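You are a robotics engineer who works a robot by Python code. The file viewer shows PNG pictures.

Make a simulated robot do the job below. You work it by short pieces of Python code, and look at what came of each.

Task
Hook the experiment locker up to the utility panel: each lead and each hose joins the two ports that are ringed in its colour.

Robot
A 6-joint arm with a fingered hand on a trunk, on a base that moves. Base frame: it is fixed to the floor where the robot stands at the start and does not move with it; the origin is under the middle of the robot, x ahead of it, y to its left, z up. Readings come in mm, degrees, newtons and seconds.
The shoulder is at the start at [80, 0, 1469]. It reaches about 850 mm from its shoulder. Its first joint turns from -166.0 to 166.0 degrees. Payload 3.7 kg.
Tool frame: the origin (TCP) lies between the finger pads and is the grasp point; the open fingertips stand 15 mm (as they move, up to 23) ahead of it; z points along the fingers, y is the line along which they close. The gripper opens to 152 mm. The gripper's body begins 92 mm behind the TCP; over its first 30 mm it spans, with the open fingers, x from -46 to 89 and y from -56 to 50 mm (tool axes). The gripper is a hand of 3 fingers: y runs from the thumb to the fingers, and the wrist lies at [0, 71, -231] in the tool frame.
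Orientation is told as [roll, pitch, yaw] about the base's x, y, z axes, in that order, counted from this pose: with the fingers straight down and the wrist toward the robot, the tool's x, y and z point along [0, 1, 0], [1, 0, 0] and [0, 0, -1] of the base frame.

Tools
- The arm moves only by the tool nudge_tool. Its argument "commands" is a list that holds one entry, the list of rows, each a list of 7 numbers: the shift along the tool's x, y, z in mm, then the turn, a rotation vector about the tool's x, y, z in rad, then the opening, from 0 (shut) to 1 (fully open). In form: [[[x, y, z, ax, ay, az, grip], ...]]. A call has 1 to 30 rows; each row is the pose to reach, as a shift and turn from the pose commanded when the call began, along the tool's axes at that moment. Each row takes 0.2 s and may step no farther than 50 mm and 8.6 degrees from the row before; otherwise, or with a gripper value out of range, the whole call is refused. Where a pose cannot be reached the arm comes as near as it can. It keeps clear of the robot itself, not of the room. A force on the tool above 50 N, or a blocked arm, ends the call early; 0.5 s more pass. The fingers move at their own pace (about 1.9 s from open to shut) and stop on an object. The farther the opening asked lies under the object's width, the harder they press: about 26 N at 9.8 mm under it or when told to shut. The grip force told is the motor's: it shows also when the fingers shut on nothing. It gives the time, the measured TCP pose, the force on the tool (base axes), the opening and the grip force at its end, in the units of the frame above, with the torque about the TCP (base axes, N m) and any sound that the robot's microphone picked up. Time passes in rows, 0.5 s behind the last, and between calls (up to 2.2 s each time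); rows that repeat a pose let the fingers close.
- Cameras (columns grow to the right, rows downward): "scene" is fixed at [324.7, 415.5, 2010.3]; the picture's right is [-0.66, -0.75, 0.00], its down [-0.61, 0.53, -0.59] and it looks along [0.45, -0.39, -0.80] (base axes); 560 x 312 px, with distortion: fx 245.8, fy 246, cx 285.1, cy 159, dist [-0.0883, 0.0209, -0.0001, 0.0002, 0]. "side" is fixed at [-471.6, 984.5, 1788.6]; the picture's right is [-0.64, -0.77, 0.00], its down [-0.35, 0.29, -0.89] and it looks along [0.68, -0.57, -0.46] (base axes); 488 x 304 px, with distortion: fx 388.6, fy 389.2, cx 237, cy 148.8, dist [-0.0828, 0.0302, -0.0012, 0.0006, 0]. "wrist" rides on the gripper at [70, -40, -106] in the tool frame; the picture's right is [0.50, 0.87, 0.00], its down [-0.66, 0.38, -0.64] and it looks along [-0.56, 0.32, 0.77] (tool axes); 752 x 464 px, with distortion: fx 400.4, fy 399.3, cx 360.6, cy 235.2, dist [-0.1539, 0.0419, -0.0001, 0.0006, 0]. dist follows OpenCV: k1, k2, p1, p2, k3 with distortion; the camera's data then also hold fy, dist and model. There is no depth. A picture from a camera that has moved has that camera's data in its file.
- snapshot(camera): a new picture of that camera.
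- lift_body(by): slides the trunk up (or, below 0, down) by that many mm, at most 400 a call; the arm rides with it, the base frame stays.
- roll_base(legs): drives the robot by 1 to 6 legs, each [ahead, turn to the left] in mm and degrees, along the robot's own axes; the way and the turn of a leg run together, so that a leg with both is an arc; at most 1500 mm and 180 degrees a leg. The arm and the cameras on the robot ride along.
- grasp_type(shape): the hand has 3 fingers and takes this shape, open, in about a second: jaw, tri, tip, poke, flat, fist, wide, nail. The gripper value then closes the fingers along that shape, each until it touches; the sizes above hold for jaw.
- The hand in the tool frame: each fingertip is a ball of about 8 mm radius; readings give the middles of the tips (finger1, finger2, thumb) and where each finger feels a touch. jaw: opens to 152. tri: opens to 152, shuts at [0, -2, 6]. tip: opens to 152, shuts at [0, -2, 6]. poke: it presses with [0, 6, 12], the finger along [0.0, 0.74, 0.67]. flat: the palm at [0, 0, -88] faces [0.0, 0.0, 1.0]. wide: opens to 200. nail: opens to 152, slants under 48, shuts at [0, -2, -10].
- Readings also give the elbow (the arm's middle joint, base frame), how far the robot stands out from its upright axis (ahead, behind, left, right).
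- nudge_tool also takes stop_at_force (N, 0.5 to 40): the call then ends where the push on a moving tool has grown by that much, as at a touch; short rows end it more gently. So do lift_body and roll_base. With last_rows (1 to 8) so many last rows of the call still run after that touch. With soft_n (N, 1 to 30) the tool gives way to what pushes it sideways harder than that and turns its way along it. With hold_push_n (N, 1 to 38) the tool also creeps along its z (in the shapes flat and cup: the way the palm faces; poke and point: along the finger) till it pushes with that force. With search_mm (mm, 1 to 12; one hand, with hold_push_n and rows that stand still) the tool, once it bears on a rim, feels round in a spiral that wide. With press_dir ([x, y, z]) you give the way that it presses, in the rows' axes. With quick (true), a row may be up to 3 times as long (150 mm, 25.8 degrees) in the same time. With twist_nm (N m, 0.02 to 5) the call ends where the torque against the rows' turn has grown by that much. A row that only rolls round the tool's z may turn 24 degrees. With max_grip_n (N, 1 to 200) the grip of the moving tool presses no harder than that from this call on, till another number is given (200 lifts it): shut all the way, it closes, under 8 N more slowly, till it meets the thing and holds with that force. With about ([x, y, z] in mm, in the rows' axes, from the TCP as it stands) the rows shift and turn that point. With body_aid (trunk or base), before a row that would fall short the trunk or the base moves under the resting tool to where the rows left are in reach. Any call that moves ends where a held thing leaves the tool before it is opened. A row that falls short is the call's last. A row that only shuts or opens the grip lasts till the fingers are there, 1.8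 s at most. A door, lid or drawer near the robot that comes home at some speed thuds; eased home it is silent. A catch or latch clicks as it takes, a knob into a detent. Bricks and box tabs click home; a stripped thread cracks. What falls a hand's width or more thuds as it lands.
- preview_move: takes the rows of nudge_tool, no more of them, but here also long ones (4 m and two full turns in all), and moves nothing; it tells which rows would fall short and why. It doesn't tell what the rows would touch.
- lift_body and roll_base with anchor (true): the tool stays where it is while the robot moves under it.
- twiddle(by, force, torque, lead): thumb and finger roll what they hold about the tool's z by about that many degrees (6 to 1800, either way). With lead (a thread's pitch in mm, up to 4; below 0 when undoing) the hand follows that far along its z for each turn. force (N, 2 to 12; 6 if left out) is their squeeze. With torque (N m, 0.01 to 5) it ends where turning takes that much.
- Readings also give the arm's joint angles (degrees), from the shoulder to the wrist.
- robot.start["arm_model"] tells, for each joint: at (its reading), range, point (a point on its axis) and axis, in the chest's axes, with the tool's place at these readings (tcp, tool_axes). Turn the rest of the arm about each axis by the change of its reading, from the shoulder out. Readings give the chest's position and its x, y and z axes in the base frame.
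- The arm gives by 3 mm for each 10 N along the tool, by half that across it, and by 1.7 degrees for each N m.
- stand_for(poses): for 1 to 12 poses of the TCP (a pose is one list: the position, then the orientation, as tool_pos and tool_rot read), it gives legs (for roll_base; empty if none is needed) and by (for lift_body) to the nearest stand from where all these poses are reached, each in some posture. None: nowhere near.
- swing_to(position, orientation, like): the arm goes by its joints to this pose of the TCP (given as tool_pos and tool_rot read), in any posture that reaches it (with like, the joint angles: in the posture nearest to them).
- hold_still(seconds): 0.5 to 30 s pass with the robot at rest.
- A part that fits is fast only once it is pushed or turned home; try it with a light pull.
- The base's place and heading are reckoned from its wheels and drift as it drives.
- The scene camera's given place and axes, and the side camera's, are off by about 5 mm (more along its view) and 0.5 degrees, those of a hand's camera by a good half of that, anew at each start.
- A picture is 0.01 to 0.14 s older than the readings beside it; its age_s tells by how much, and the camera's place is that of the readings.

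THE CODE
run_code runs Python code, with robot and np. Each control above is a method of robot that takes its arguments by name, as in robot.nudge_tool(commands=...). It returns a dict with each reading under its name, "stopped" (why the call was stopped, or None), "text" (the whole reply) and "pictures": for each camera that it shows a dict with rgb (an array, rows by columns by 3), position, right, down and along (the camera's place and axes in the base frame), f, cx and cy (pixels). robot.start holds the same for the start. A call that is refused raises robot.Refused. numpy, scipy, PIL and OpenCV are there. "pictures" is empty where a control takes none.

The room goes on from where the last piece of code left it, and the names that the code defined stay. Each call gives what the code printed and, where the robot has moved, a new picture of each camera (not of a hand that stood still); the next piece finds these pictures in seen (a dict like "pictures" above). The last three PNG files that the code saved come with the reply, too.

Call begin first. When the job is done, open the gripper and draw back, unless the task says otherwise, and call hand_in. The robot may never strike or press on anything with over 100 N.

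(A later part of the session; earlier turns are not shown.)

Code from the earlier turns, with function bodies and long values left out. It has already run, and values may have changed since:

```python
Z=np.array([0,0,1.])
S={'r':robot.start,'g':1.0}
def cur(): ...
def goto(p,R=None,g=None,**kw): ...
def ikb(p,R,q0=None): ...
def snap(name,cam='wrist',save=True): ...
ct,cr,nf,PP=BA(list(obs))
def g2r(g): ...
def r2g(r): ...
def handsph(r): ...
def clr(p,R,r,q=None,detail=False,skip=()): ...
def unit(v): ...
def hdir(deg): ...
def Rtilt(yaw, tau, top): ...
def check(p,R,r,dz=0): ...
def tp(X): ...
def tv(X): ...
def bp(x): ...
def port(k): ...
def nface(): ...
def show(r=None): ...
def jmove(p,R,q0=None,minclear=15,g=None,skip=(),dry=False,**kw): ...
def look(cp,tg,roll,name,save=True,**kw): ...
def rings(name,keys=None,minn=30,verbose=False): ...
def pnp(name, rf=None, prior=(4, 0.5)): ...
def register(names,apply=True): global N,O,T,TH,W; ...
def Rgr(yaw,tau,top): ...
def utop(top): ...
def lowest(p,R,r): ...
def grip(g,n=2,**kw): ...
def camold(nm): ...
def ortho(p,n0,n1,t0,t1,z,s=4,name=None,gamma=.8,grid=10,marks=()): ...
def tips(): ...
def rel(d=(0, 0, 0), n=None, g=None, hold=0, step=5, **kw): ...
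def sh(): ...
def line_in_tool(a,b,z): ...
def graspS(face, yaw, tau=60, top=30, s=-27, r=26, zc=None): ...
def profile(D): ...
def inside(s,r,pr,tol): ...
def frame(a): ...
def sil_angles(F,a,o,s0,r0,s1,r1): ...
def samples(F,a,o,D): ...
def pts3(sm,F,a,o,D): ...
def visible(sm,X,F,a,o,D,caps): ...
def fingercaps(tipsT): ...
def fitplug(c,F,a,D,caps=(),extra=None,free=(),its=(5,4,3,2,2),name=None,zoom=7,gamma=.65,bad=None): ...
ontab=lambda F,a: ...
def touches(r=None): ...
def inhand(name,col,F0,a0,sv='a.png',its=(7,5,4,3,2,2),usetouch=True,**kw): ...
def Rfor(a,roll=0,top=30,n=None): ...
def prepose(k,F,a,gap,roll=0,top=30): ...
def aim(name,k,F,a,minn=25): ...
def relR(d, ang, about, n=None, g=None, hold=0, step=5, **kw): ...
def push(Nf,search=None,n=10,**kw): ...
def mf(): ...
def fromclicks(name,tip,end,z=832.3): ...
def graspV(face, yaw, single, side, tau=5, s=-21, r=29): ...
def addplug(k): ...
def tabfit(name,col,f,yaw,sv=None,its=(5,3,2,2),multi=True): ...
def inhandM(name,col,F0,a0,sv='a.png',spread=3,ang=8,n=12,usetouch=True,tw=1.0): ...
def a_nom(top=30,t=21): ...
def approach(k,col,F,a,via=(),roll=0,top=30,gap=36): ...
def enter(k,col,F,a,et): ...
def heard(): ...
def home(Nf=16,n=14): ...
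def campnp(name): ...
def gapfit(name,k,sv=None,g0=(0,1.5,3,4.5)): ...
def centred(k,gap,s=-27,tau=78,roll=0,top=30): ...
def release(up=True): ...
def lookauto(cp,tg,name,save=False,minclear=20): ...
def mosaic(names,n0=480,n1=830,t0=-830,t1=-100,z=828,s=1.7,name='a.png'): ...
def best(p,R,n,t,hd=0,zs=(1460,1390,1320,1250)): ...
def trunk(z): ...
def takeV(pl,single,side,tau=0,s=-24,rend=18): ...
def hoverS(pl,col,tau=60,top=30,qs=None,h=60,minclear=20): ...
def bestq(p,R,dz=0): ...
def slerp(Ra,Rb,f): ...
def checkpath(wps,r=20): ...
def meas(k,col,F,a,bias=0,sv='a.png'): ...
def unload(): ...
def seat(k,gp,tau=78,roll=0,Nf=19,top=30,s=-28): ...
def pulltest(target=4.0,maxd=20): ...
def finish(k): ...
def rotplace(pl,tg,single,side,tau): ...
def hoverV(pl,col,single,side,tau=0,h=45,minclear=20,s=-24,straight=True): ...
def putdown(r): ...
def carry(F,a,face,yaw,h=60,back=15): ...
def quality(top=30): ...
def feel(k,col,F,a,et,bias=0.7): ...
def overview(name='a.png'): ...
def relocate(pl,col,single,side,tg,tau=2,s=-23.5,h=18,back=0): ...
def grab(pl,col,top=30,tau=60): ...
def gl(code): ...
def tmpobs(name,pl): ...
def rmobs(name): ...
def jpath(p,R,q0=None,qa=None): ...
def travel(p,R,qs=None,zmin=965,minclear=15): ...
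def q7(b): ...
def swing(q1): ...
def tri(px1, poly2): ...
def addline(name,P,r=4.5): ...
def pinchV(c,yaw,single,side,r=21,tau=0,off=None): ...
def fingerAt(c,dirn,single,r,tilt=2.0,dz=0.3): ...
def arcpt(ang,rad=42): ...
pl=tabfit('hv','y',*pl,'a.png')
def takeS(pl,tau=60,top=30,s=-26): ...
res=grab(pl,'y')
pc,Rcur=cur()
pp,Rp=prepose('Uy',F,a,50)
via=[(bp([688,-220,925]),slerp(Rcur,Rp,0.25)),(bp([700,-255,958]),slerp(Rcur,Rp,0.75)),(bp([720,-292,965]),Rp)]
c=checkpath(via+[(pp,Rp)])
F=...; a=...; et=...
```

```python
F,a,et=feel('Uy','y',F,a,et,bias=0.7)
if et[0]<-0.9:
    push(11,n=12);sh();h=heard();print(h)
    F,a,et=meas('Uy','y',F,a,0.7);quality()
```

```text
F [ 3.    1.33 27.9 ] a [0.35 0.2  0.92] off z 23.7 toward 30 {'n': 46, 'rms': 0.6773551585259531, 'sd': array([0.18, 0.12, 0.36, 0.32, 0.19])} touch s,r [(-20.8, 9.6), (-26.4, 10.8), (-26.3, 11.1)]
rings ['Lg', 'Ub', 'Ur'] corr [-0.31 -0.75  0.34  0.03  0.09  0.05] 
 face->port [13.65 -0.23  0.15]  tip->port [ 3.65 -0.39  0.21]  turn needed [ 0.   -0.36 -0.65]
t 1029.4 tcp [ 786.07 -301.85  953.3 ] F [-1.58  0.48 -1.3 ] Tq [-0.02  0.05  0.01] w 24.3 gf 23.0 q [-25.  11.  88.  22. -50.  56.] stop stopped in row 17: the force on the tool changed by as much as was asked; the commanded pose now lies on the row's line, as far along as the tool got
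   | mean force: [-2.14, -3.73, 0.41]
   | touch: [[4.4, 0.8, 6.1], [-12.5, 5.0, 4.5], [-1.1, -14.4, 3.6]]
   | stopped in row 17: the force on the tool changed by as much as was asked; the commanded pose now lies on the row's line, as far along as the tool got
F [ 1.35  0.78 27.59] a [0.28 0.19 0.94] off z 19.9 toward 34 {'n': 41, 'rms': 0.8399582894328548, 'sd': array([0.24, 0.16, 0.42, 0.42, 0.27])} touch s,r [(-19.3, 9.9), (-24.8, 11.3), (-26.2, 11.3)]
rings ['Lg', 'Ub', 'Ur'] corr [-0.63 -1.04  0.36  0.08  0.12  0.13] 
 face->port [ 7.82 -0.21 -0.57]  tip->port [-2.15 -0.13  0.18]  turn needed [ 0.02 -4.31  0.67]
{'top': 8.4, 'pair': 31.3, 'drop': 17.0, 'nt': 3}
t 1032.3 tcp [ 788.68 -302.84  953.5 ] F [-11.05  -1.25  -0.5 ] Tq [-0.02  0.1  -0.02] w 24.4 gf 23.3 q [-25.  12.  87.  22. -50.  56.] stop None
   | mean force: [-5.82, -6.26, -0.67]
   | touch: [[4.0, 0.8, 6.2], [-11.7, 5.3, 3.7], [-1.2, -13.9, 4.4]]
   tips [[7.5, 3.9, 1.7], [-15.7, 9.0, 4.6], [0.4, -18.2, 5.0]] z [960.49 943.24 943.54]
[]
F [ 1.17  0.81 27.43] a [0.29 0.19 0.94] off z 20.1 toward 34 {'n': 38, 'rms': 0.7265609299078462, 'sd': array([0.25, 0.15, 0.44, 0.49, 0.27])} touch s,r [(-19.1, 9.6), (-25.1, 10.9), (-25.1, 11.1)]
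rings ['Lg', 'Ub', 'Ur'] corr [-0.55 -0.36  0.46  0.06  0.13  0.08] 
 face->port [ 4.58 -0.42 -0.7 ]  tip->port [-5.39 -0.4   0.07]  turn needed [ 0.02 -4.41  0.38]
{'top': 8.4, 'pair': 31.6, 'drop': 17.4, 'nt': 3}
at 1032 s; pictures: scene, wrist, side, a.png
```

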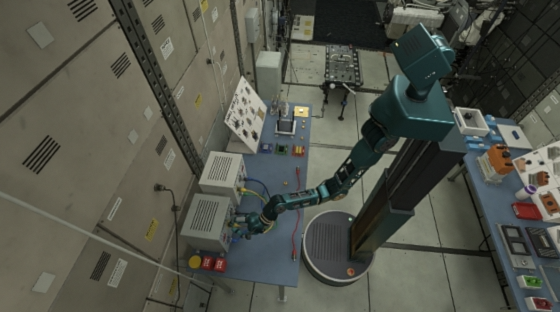

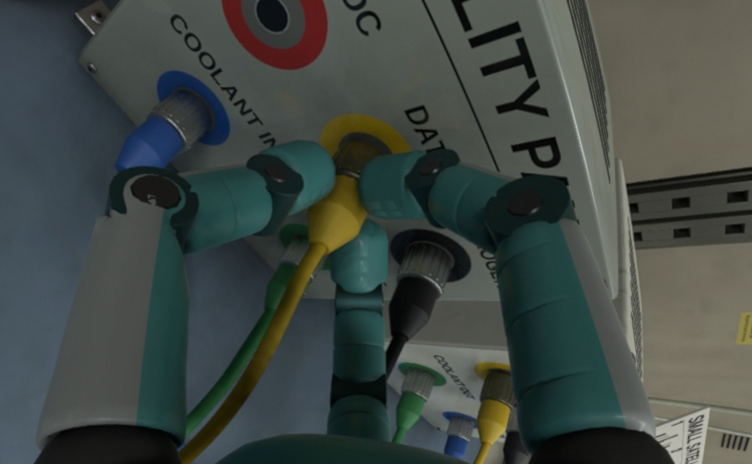

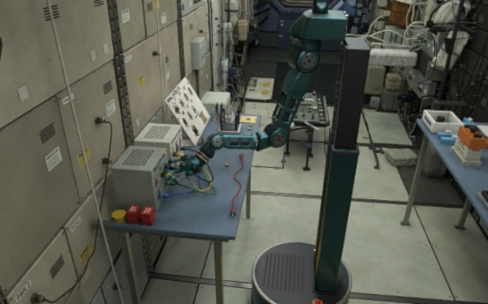

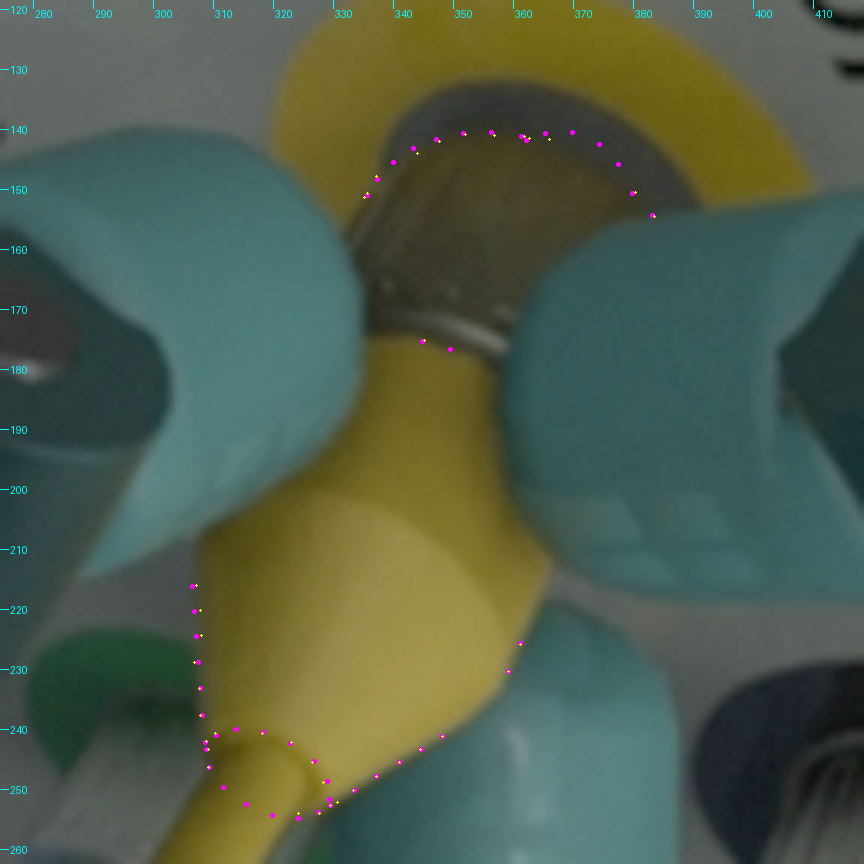

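```python
opts=[]
for roll in (0,-15,-30,15):
    p,R=centred('Uy',4.6,s=-28,roll=roll);q,e=ikb(p,R);print(roll,q,round(e,2),clr(p,R,27,q,True))
p,R=centred('Uy',4.6,s=-28);q,e=ikb(p,R)
if e<1 and clr(p,R,27,q)>0:
    unload();grip(r2g(25),2);show()
    snap('m2',save=False);gp=gapfit('m2','Uy','b.png',g0=(3,4.5,6))
    if 2<gp<7: h=seat('Uy',gp);print(h)
```

```text
0 [-27.35   7.73   0.    81.54  22.99 -30.27  47.83] 0.01 {'util': (17.4, 8), 'Ub': (38.0, 24), 'Ug': (38.2, 15), 'Uk': (17.4, 15), 'cK': (7.0, 12)}
-15 [-30.8    9.42   0.    82.13   2.03 -38.66  57.08] 0.01 {'util': (17.4, 8), 'Ub': (32.3, 24), 'Uk': (10.3, 15), 'cK': (4.7, 12), 'cB': (36.0, 23)}
-30 [-34.37  11.78   0.    80.3  -13.33 -47.28  60.41] 0.0 {'util': (17.4, 8), 'Ub': (30.4, 24), 'Uk': (8.5, 15), 'cK': (8.2, 15), 'cB': (32.8, 23)}
15 [-24.33   6.86   0.    78.54  54.23 -24.53  27.93] 0.0 {'util': (17.3, 8), 'Ug': (32.4, 15), 'Uk': (26.9, 15), 'cK': (16.4, 12), 'cG': (33.6, 14)}
t 1035.3 tcp [ 788.19 -303.08  953.7 ] F [-0.97 -0.48 -2.7 ] Tq [-0.03  0.04 -0.03] w 24.1 gf 23.0 q [-25.  11.  88.  22. -50.  56.] stop None
   | mean force: [-0.42, -0.82, -2.87]
   | touch: [[2.7, 2.4, 4.7], [-12.4, 4.2, 4.6], [-1.0, -14.4, 4.3]]
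t 1036.8 tcp [ 788.33 -301.72  955.3 ] F [ 0.42  0.02 -0.2 ] Tq [-0.03  0.03  0.01] w 33.7 gf 0.1 q [-25.  11.  88.  22. -50.  56.] stop None
   | mean force: [-0.45, -0.6, -1.17]
Uy gap etc [ 4.61 -0.19 -0.44] axis [ 1.   -0.    0.01] 86 0.76
[ 781.15 -302.73  943.6 ] [-27.42   7.3    0.    82.08  22.84 -30.24  47.97] 0.01 {'util': (17.4, 8), 'Ub': (38.0, 24), 'Ug': (38.2, 15), 'Uk': (17.4, 15), 'cK': (7.0, 12)}
off [ 0.22 -0.11 -0.26]
t 1041.3 tcp [ 782.45 -302.9   943.3 ] F [ 1.98 -0.03  0.3 ] Tq [ 0.01 -0.02 -0.02] w 18.1 gf 15.5 q [-28.   8.  81.  23. -29.  48.] stop None
   | mean force: [0.12, 0.27, 0.19]
   | touch: [[9.4, 4.6, 7.7], [-9.8, 5.2, 4.9], [-1.1, -11.5, 5.0]]
   tips [[13.7, 7.9, 4.9], [-14.0, 8.0, 5.7], [0.0, -17.0, 6.0]] z [957.79 934.18 933.76]
t 1044.3 tcp [ 789.04 -301.83  943.4 ] F [-18.16  -0.79   4.1 ] Tq [ 0.02 -0.02  0.  ] w 19.8 gf 22.9 q [-27.  10.  78.  26. -29.  45.] stop None
   | mean force: [-10.6, -9.64, 2.11]
   | touch: [[8.5, 4.7, 5.0], [-10.2, 4.7, 4.8], [-0.6, -11.4, 4.9]]
   | heard: snap
   tips [[13.6, 7.5, 4.0], [-13.9, 8.5, 5.5], [0.4, -15.9, 4.9]] z [957.77 934.62 934.97]
['heard: snap']
at 1044 s; pictures: scene, wrist, side, b.png, a.png
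```

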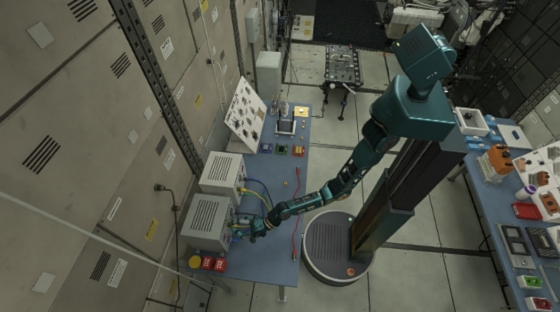

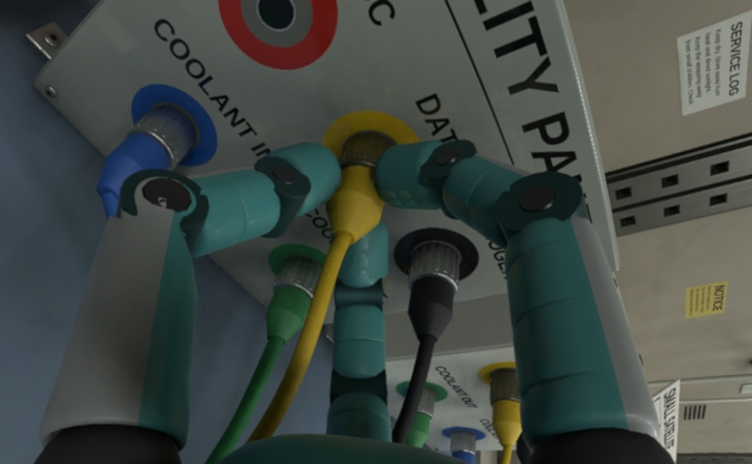

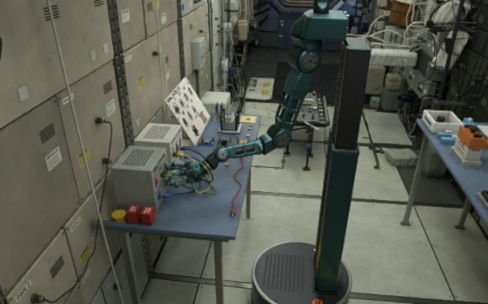

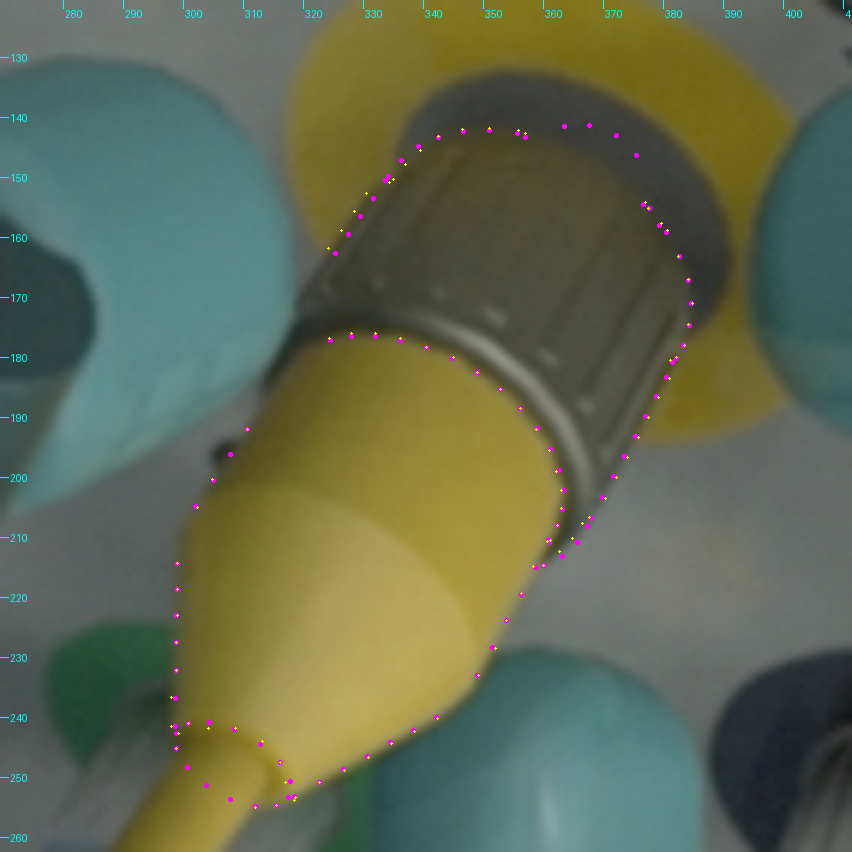

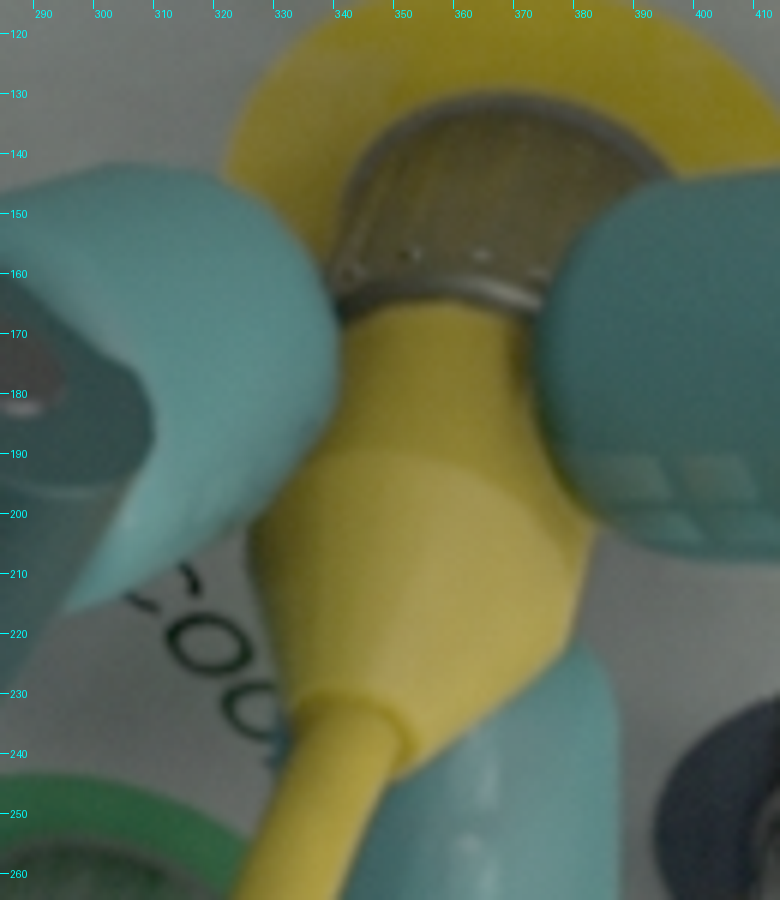

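```python
ok=finish('Uy');print(ok)
```

```text
[(3.0, -14.8, 789.0), (6.0, -9.9, 788.7), (9.0, -4.4, 788.4), (12.0, -0.5, 787.4), (13.8, 3.7, 787.1), (14.4, 4.0, 787.1)]
holds True
t 1052.6 tcp [ 786.93 -301.94  942.4 ] F [-1.15  0.22 -0.6 ] Tq [-0.01 -0.02  0.01] w 45.7 gf 0.0 q [-27.   9.  79.  24. -29.  46.] stop None
   | mean force: [-0.09, -0.13, 0.87]
t 1055.3 tcp [ 759.91 -301.38  964.5 ] F [ 0.16 -0.27  0.  ] Tq [ 0.04  0.04 -0.04] w 45.7 gf 0.0 q [-29.   4.  90.  17. -34.  55.] stop None
Uy gap etc [-1.84 -0.38 -0.51] axis [1.   0.03 0.07] 94 0.99
t 1058.4 tcp [ 720.48 -302.85 1018.2 ] F [-0.01  0.14 -0.4 ] Tq [-0.04  0.03  0.01] w 45.7 gf 0.0 q [-33.  -2. 108.   9. -45.  65.] stop None
True
at 1058 s; pictures: scene, wrist, side, a.png
```

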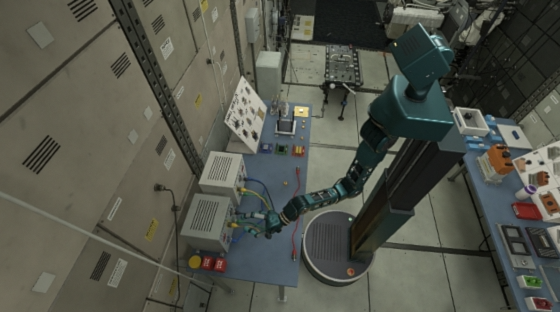

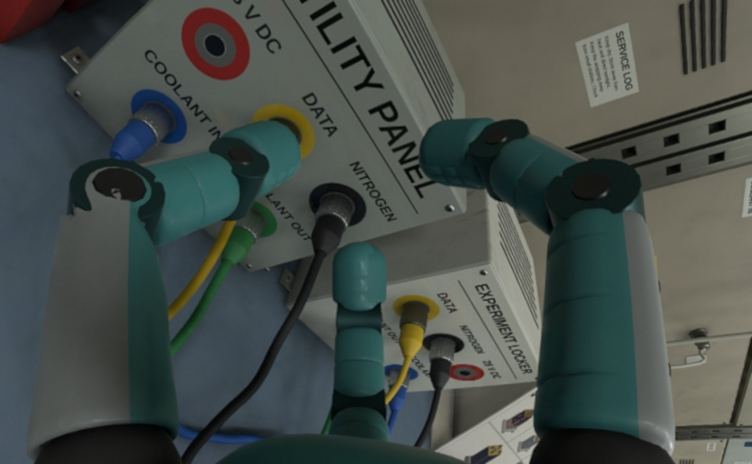

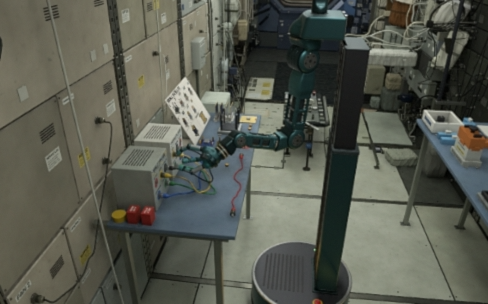

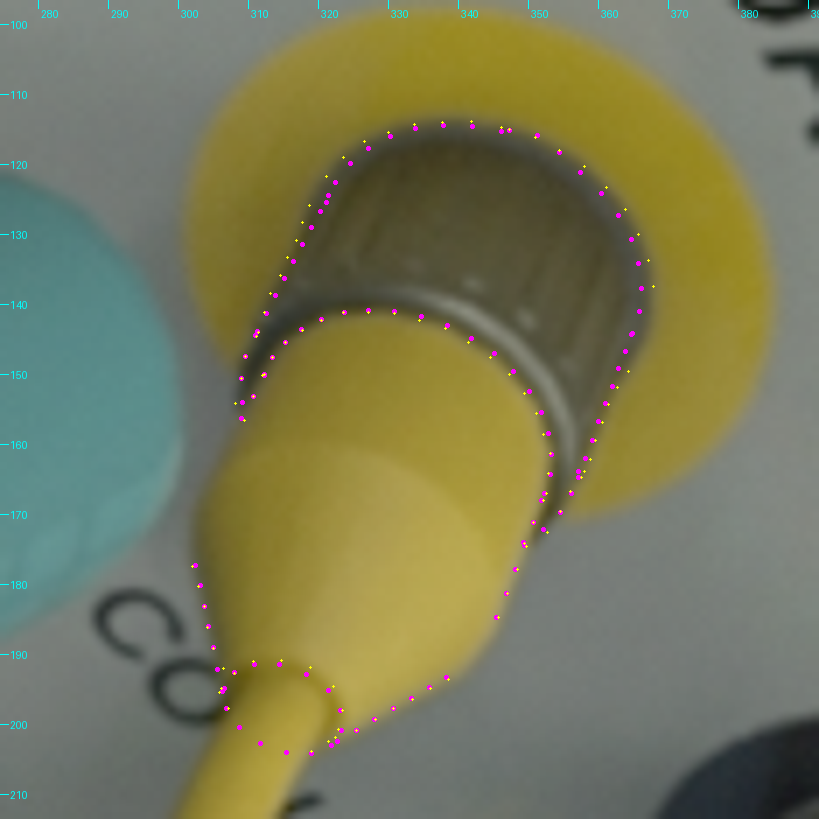

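```python
for n_ in('cY','cK2'):rmobs(n_)
addline('cY',[(775,-302,942),(735,-305,925),(690,-315,890),(640,-340,850),(595,-380,830),(650,-430,860),(690,-470,890),(735,-490,925),(775,-490,942)],6)
addline('cK2',[(775,-552,942),(735,-550,925),(690,-520,905),(640,-460,895),(615,-400,895)],6)
p,R=cur();goto(bp([640,tp(p)[1],1030]),R,step=25);grip(1.0,2)
lookauto((590,-640,1130),(620,-640,828),'o3')
lookauto((570,-440,1140),(600,-440,828),'o2')
lookauto((540,-250,1120),(560,-250,828),'o1')
mosaic(['o1','o2','o3'],n0=460,name='a.png')
```

```text
t 1065.8 tcp [ 607.56 -643.35  999.2 ] F [ 0.02 -0.28  1.  ] Tq [ 0.04 -0.01  0.  ] w 151.0 gf 0.0 q [ 42. -14. 128.  63. -75.  81.] stop None
t 1068.6 tcp [ 591.31 -437.67 1003.1 ] F [-0.59  0.39 -0.8 ] Tq [-0.01  0.01  0.02] w 151.0 gf 0.0 q [ 16. -14. 130.  69. -92.  74.] stop None
t 1070.6 tcp [ 554.39 -243.54  987.9 ] F [ 0.24 -0.48 -0.2 ] Tq [-0.01  0.01  0.  ] w 151.0 gf 0.0 q [-21.  -4. 119.  63. -87.  78.] stop None
at 1071 s; pictures: scene, wrist, side, a.png
```

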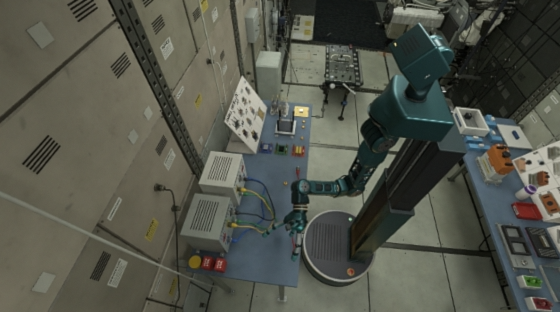

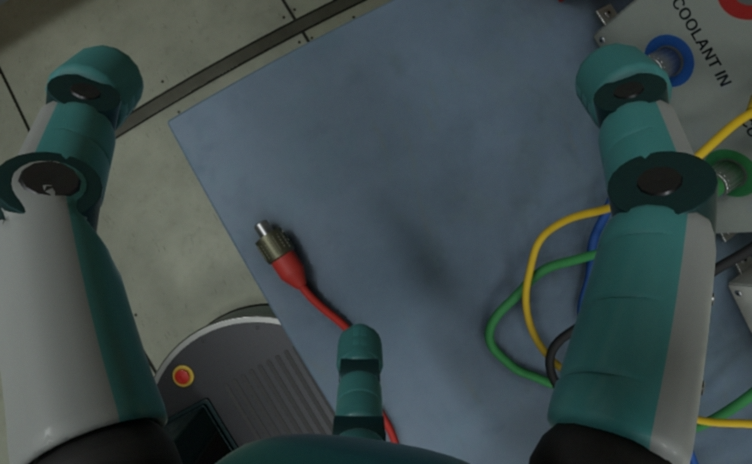

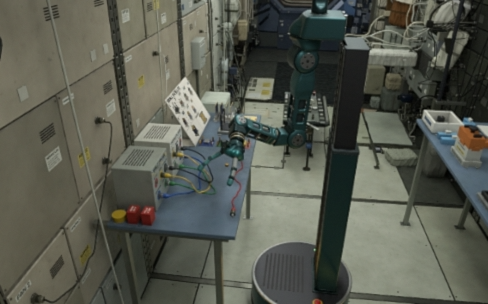

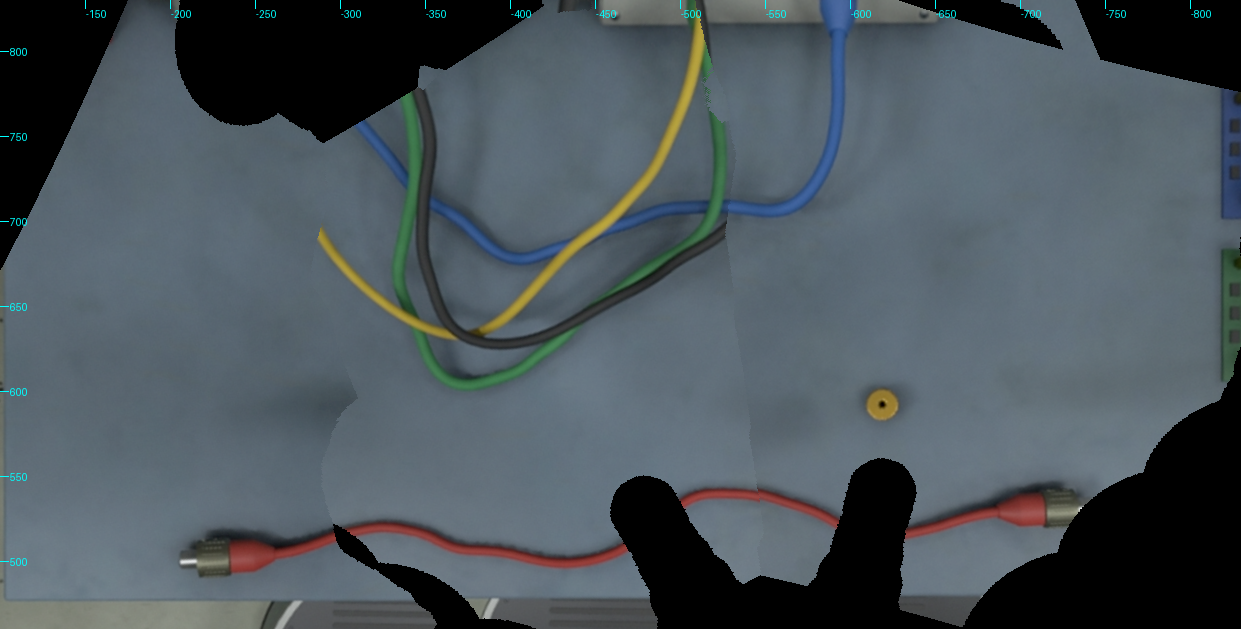

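```python
RL=tabfit('o1','r',*fromclicks('o1',(262,221),(302,287)),'b.png');print(RL)
RRp=tabfit('o3','r',(532.2,-731.9),-85.9,'c.png');print(RRp)
rmobs('RL')
for single,side in ((30,-1),(150,1),(270,-1),(30,1)):
    A,B=rotplace(RL,((600,-235),55),single,side,2);print(single,side,bestq(*A),bestq(*B),clr(*A,28,detail=True),clr(*B,28,detail=True))
for tg in [((600,-235),60),((600,-235),75),((600,-235),90),((590,-250),105)]:
    p,R=graspS(*tg,tau=60,top=30,r=27);print(tg,bestq(p,R),bestq(p,R,40),clr(p,R,27,detail=True))
p,R=graspS(*RRp,tau=60,top=30,r=27)
for dz in (0,30,60,80):print(dz,bestq(p,R,dz),bestq(p+70*Z,R,dz))
print(clr(p,R,27,detail=True))
```

```text
len 55.558700362667494
r [ 502.17 -217.29  832.16] 92.7 pitch 0.4 104 0.74
(array([ 502.17, -217.29]), np.float64(92.74096409162046))
r [ 532.58 -730.53  832.21] -86.0 pitch 0.6 108 0.76
(array([ 532.58, -730.53]), np.float64(-86.0457924859445))
30 -1 (24, [-40, 8, 90, 39, -91, 99]) (43, [-34, 12, 84, 30, -72, 124]) {'table': (-1.0, 17)} {'table': (-1.0, 17)}
150 1 (11, [-47, 0, 99, 11, -60, 161]) (12, [-43, 9, 88, -15, -59, -160]) {'table': (-1.0, 17)} {'table': (-1.0, 17)}
270 -1 (39, [-61, 3, 96, -35, -76, -121]) (26, [-51, 19, 74, -42, -89, -95]) {'table': (-1.0, 8)} {'table': (-1.0, 8)}
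30 1 (6, [-60, 16, 78, -39, -109, -71]) (2, [-46, 34, 49, -28, -113, -43]) {'table': (-1.0, 8)} {'table': (-1.0, 8)}
((600, -235), 60) (26, [-15, 1, 82, 48, -89, -8]) (33, [-15, 4, 70, 49, -82, -16]) {'table': (-0.4, 15), 'cG': (20.8, 12), 'cY': (20.7, 12)}
((600, -235), 75) (15, [-12, 11, 70, 45, -100, -23]) (23, [-12, 14, 55, 44, -92, -30]) {'table': (-0.4, 15), 'cK': (8.0, 34), 'cG': (13.3, 11), 'cY': (7.0, 11), 'cK2': (13.8, 34)}
((600, -235), 90) (10, [-11, 23, 51, 38, -105, -39]) (23, [-11, 32, 25, 37, -91, -49]) {'table': (-0.4, 15), 'cK': (-13.8, 45), 'cG': (10.5, 11), 'cY': (-3.8, 10), 'cK2': (-11.3, 45)}
((590, -250), 105) (15, [-11, 40, 19, 28, -100, -59]) None {'table': (-0.4, 15), 'cK': (-12.6, 45), 'cG': (5.8, 11), 'cY': (-13.5, 10), 'cK2': (-9.8, 45)}
0 (31, [2, -15, 98, -37, -46, 141]) (32, [2, -17, 115, -30, -59, 131])
30 (25, [2, -14, 90, -41, -41, 147]) (37, [2, -17, 108, -32, -53, 135])
60 (17, [2, -12, 81, -47, -36, 155]) (32, [2, -16, 101, -35, -48, 140])
80 (11, [2, -10, 75, -52, -33, 161]) (29, [2, -15, 96, -38, -45, 143])
{'table': (-0.4, 15), 'nut': (18.6, 20)}
at 1071 s; pictures: b.png, c.png
```

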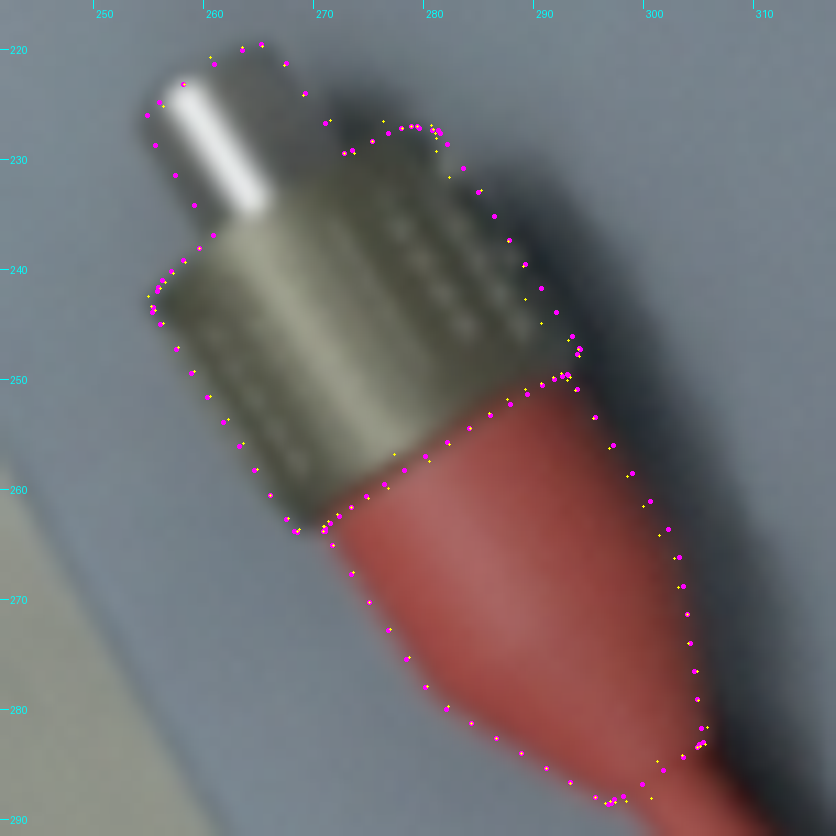

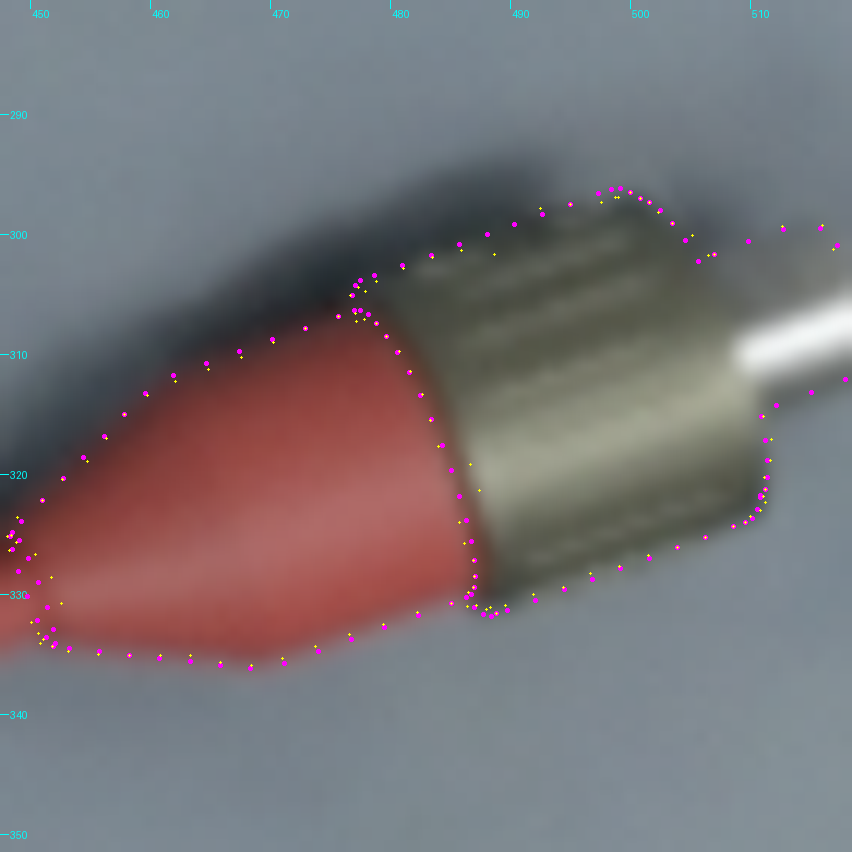

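```python
grip(r2g(28),2)
p,R=graspV(*RL,30,-1,tau=2,s=-24,r=28);ph=p+120*Z;b=bestq(ph,R);print(b,jmove(ph,R,q7(b),dry=True))
travel(ph,R,q7(b),zmin=885,minclear=20);show()
pl=hoverV(RL,'r',30,-1,tau=2,h=60,straight=True,minclear=15);print(pl)
```

```text
(4, [-40, 12, 111, 42, -111, 115]) (np.float64(108.8), array([ -39.6 ,   12.39,    0.  ,  111.22,   41.82, -110.81,  115.37]))
lowest over cables 975
t 1075.3 tcp [ 495.46 -239.5   954.6 ] F [ 0.22 -0.2  -0.1 ] Tq [-0.03 -0.02 -0.03] w 41.0 gf 0.2 q [ -40.   12.  110.   41. -110.  115.] stop None
grasp (24, [-40, 8, 91, 39, -91, 99]) (14, [-40, 9, 102, 39, -101, 107]) {'table': (-1.0, 17)}
path clear 59.0 (array([ 498.12, -241.51,  895.48]), {}) margin 7 max step 2 end [ -40.    9.  102.   39. -101.  107.]
t 1076.5 tcp [ 499.17 -243.76  894.2 ] F [ 0.36 -0.05 -0.5 ] Tq [-0.01  0.01 -0.02] w 41.0 gf 0.0 q [ -39.    9.  101.   40. -101.  106.] stop None
t 1077.5 tcp [ 498.59 -240.96  864.1 ] F [-0.87  0.38 -0.6 ] Tq [ 0.01  0.02 -0.01] w 41.0 gf 0.1 q [-40.   8.  96.  39. -95. 102.] stop None
r [ 502.23 -217.79  832.18] 93.7 pitch -1.1 83 0.87
(array([ 502.23, -217.79]), np.float64(93.69607145569357))
at 1077 s; pictures: scene, wrist, side, a.png
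```

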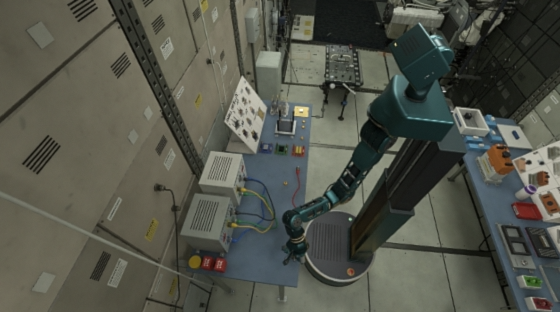

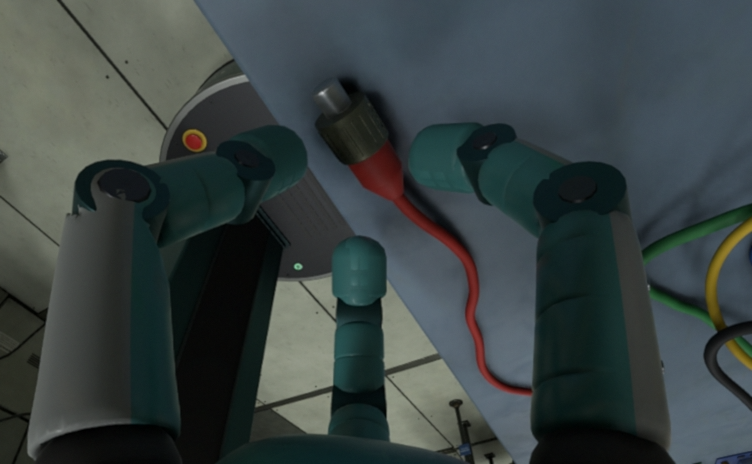

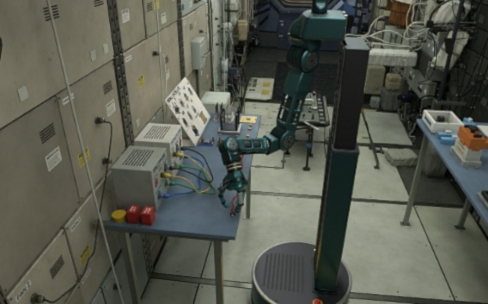

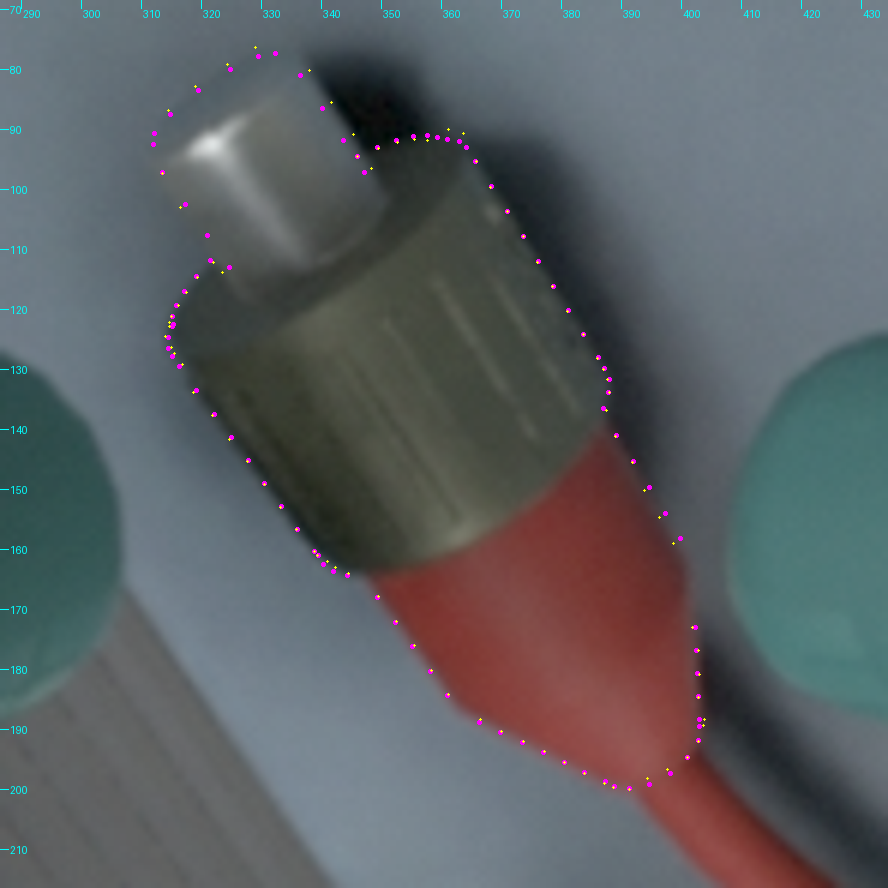

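```python
ok=relocate(pl,'r',30,-1,((590,-248),48));print(ok)
```

```text
t 1080.7 tcp [ 499.01 -242.28  836.  ] F [ 1.24 -0.71 -0.1 ] Tq [-0.03 -0.02  0.  ] w 41.0 gf 0.0 q [-40.   8.  89.  38. -91.  98.] stop None
   | mean force: [0.52, 0.01, 0.87]
   | touch: [-, [-25.8, 9.2, 16.0], -]
   tips [[24.3, 13.6, 6.5], [-24.6, 13.8, 6.1], [-0.4, -28.0, 6.2]] z [830.49 829.53 829.16]
t 1081.8 tcp [ 498.59 -242.3   835.6 ] F [-0.35 -0.09  2.1 ] Tq [ 0.02 -0.02  0.03] w 28.2 gf 3.2 q [-40.   8.  89.  38. -91.  98.] stop None
   | mean force: [0.15, -0.34, 0.79]
   | touch: [[14.8, 6.7, 4.6], [-6.6, 8.7, 4.9], [5.1, -14.8, 4.5]]
   tips [[18.8, 11.2, 5.9], [-12.0, 7.3, 3.2], [-0.2, -17.4, 4.2]] z [830.55 832.19 831.  ]
t 1084.2 tcp [ 497.14 -240.47  835.2 ] F [-0.48 -0.24  2.9 ] Tq [ 0.04 -0.02  0.02] w 22.8 gf 14.0 q [-40.   8.  89.  38. -91.  98.] stop None
   | mean force: [0.16, 0.0, 2.86]
   | touch: [[16.5, 8.3, 6.3], [-4.7, 5.7, 1.3], [4.3, -10.5, 4.0]]
   tips [[19.4, 10.6, 5.4], [-8.8, 5.4, 2.6], [0.0, -14.6, 3.7]] z [830.65 832.45 831.17]
t 1085.9 tcp [ 498.67 -242.51  847.3 ] F [0.06 0.22 0.3 ] Tq [-0.01  0.01  0.01] w 19.9 gf 4.2 q [-40.   8.  92.  38. -93.  99.] stop None
   | mean force: [-0.3, -0.32, -0.18]
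   | touch: [[15.7, 8.4, 6.0], [-4.6, 7.8, 3.3], [3.3, -11.4, 6.2]]
   tips [[20.1, 11.2, 6.9], [-10.1, 5.2, 4.3], [0.1, -14.8, 4.5]] z [841.26 842.82 842.47]
t 1086.8 tcp [ 498.67 -242.51  847.2 ] F [-0.27 -0.3  -0.9 ] Tq [ 0.02  0.01 -0.01] w 19.4 gf 11.1 q [-40.   8.  92.  38. -93.  99.] stop None
   | mean force: [0.05, -0.23, -0.07]
   | touch: [[16.1, 7.9, 7.2], [-3.9, 4.8, 3.3], [4.2, -9.6, 4.5]]
F [ 25.74 -16.83   2.85] a [ 0.68 -0.73  0.07] off z 85.9 toward -47 {'n': 54, 'rms': 0.788454419121384, 'sd': array([0.15, 0.08, 0.47, 0.63, 0.17])} touch s,r [(-24.3, 11.6), (-35.9, 7.5), (-19.8, 11.2)]
path clear 10.1 (array([ 564.55, -265.33,  846.5 ]), {'table': (10.1, 26)}) margin 20 max step 3 end [-33.   9.  91.  32. -78. 120.]
t 1089.6 tcp [ 565.39 -264.53  846.5 ] F [-0.67  0.6   0.  ] Tq [-0.01 -0.01  0.04] w 19.0 gf 9.8 q [-33.   9.  90.  33. -78. 119.] stop None
   | touch: [[16.0, 8.4, 6.5], [-3.7, 4.7, 3.1], [3.8, -9.6, 5.2]]
   tips [[20.0, 12.3, 7.3], [-8.7, 4.6, 2.4], [0.0, -14.2, 3.8]] z [840.01 843.92 842.45]
t 1091.0 tcp [ 565.86 -265.36  839.2 ] F [ 0.22 -0.2  -0.1 ] Tq [ 0.   -0.03  0.02] w 19.0 gf 9.4 q [-33.   9.  88.  33. -77. 118.] stop None
   | touch: [[16.0, 8.0, 6.7], [-4.2, 4.6, 2.6], [4.1, -10.4, 4.6]]
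   tips [[20.0, 12.3, 7.3], [-8.7, 4.6, 2.4], [0.0, -14.2, 3.8]] z [832.68 836.64 835.15]
t 1094.4 tcp [ 566.47 -264.69  899.4 ] F [-1.    0.09  0.5 ] Tq [-0.01  0.03  0.02] w 43.3 gf 0.0 q [-33.  10. 100.  32. -87. 125.] stop None
True
at 1094 s; pictures: scene, wrist, side, b.png, a.png
```

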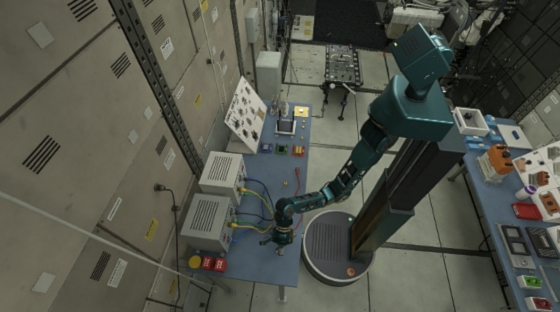

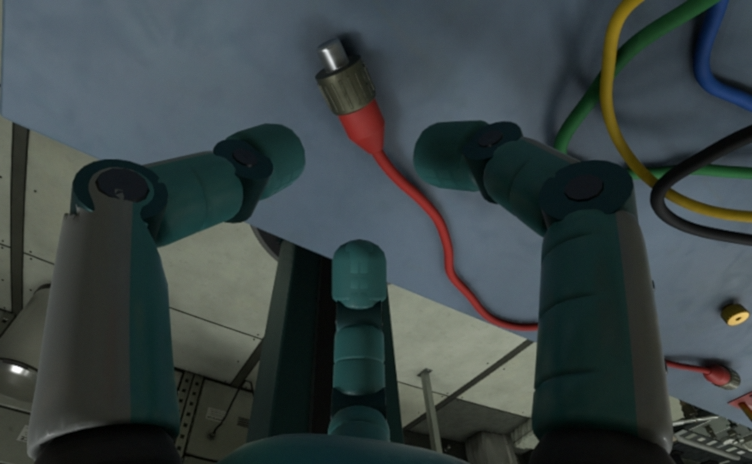

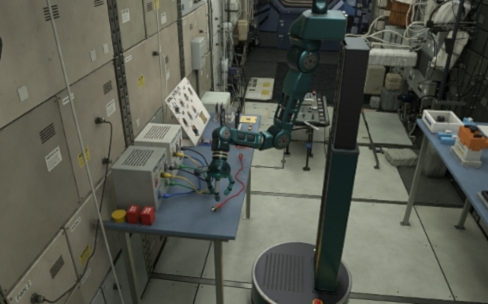

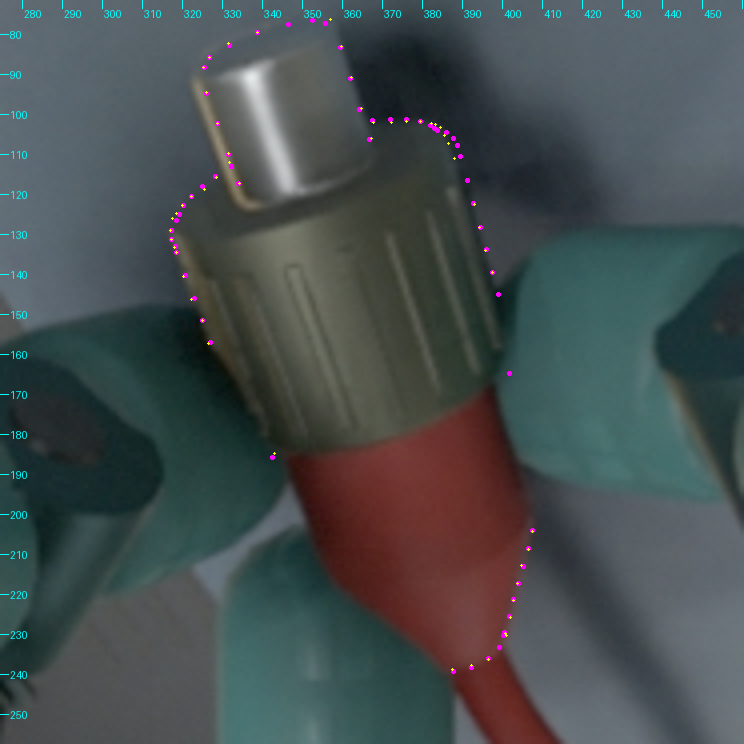

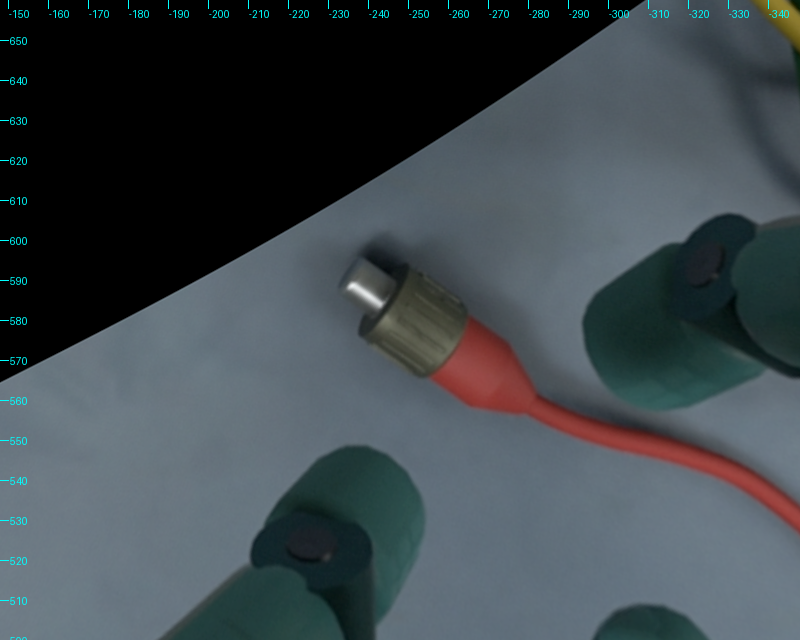

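```python
rel((-30,0,90),step=20);show()
grip(r2g(50),1)
lookauto((540,-250,1130),(560,-250,828),'o1')
swing(35);show()
lookauto((560,-650,1130),(580,-660,828),'o3')
ortho('o3',460,680,-830,-500,830,3.5,'a.png')
```

```text
t 1095.8 tcp [ 535.42 -264.27  987.7 ] F [ 0.34  0.23 -0.4 ] Tq [0.01 0.01 0.03] w 43.3 gf 0.1 q [ -35.   12.  118.   32. -103.  138.] stop None
t 1099.4 tcp [ 556.27 -248.04  996.9 ] F [ 0.51 -0.18 -0.1 ] Tq [-0.01  0.02 -0.02] w 83.7 gf 0.0 q [-39. -13. 128.  32. -53. 108.] stop None
lowest over cables 947
Traceback (most recent call last):
  File "code181", line 4, in <module>
    swing(35);show()
    ~~~~~^^^^
  File "code144", line 2, in swing
    q=qnow().copy();q[0]=q1;p_,R_=fkb(q);return travel(p_,R_,q)
                                                ~~~~~~^^^^^^^^^
  File "code143", line 10, in travel
    print('lowest over cables',round(lo));assert lo>zmin
                                                 ^^^^^^^
AssertionError
at 1099 s; pictures: scene, wrist, side
```

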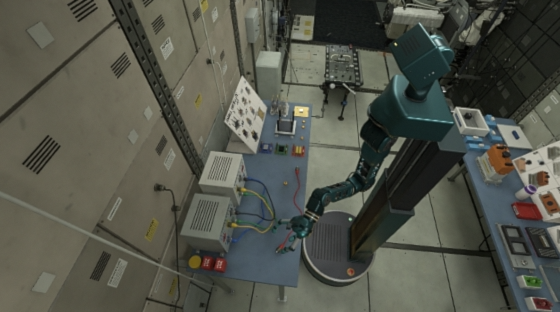

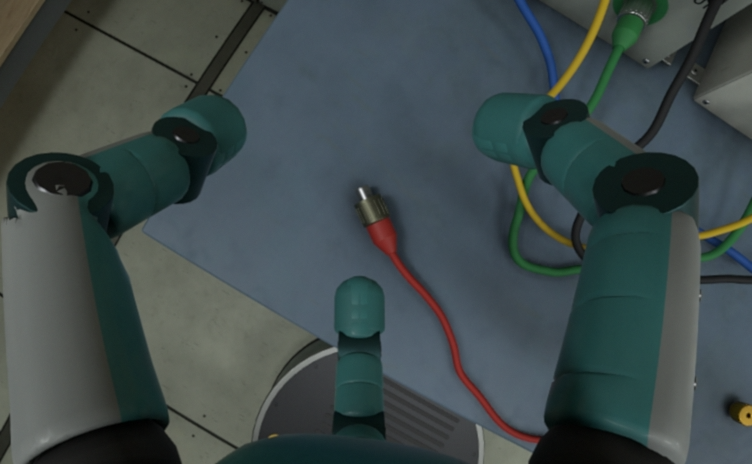

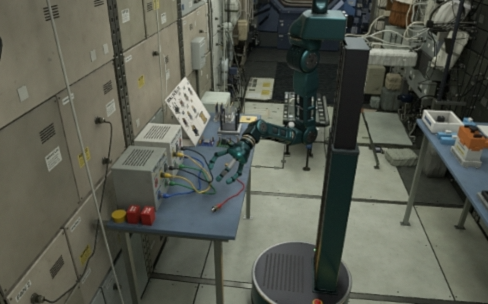

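```python
rel((0,0,30),step=15)
swing(30);show()
lookauto((560,-650,1130),(580,-660,828),'o3')
ortho('o3',460,680,-830,-500,830,3.5,'a.png')
```

```text
lowest over cables 975
t 1103.4 tcp [ 617.55 -694.85 1021.6 ] F [-0.19  0.84  0.4 ] Tq [-0.03 -0.02 -0.02] w 83.7 gf 0.0 q [ 30. -12. 133.  31. -58. 112.] stop None
t 1105.2 tcp [ 573.76 -659.66  996.  ] F [ 0.07 -1.27  0.5 ] Tq [ 0.01 -0.01 -0.02] w 83.7 gf 0.0 q [ 50. -16. 130.  65. -82.  78.] stop None
at 1105 s; pictures: scene, wrist, side, a.png
```

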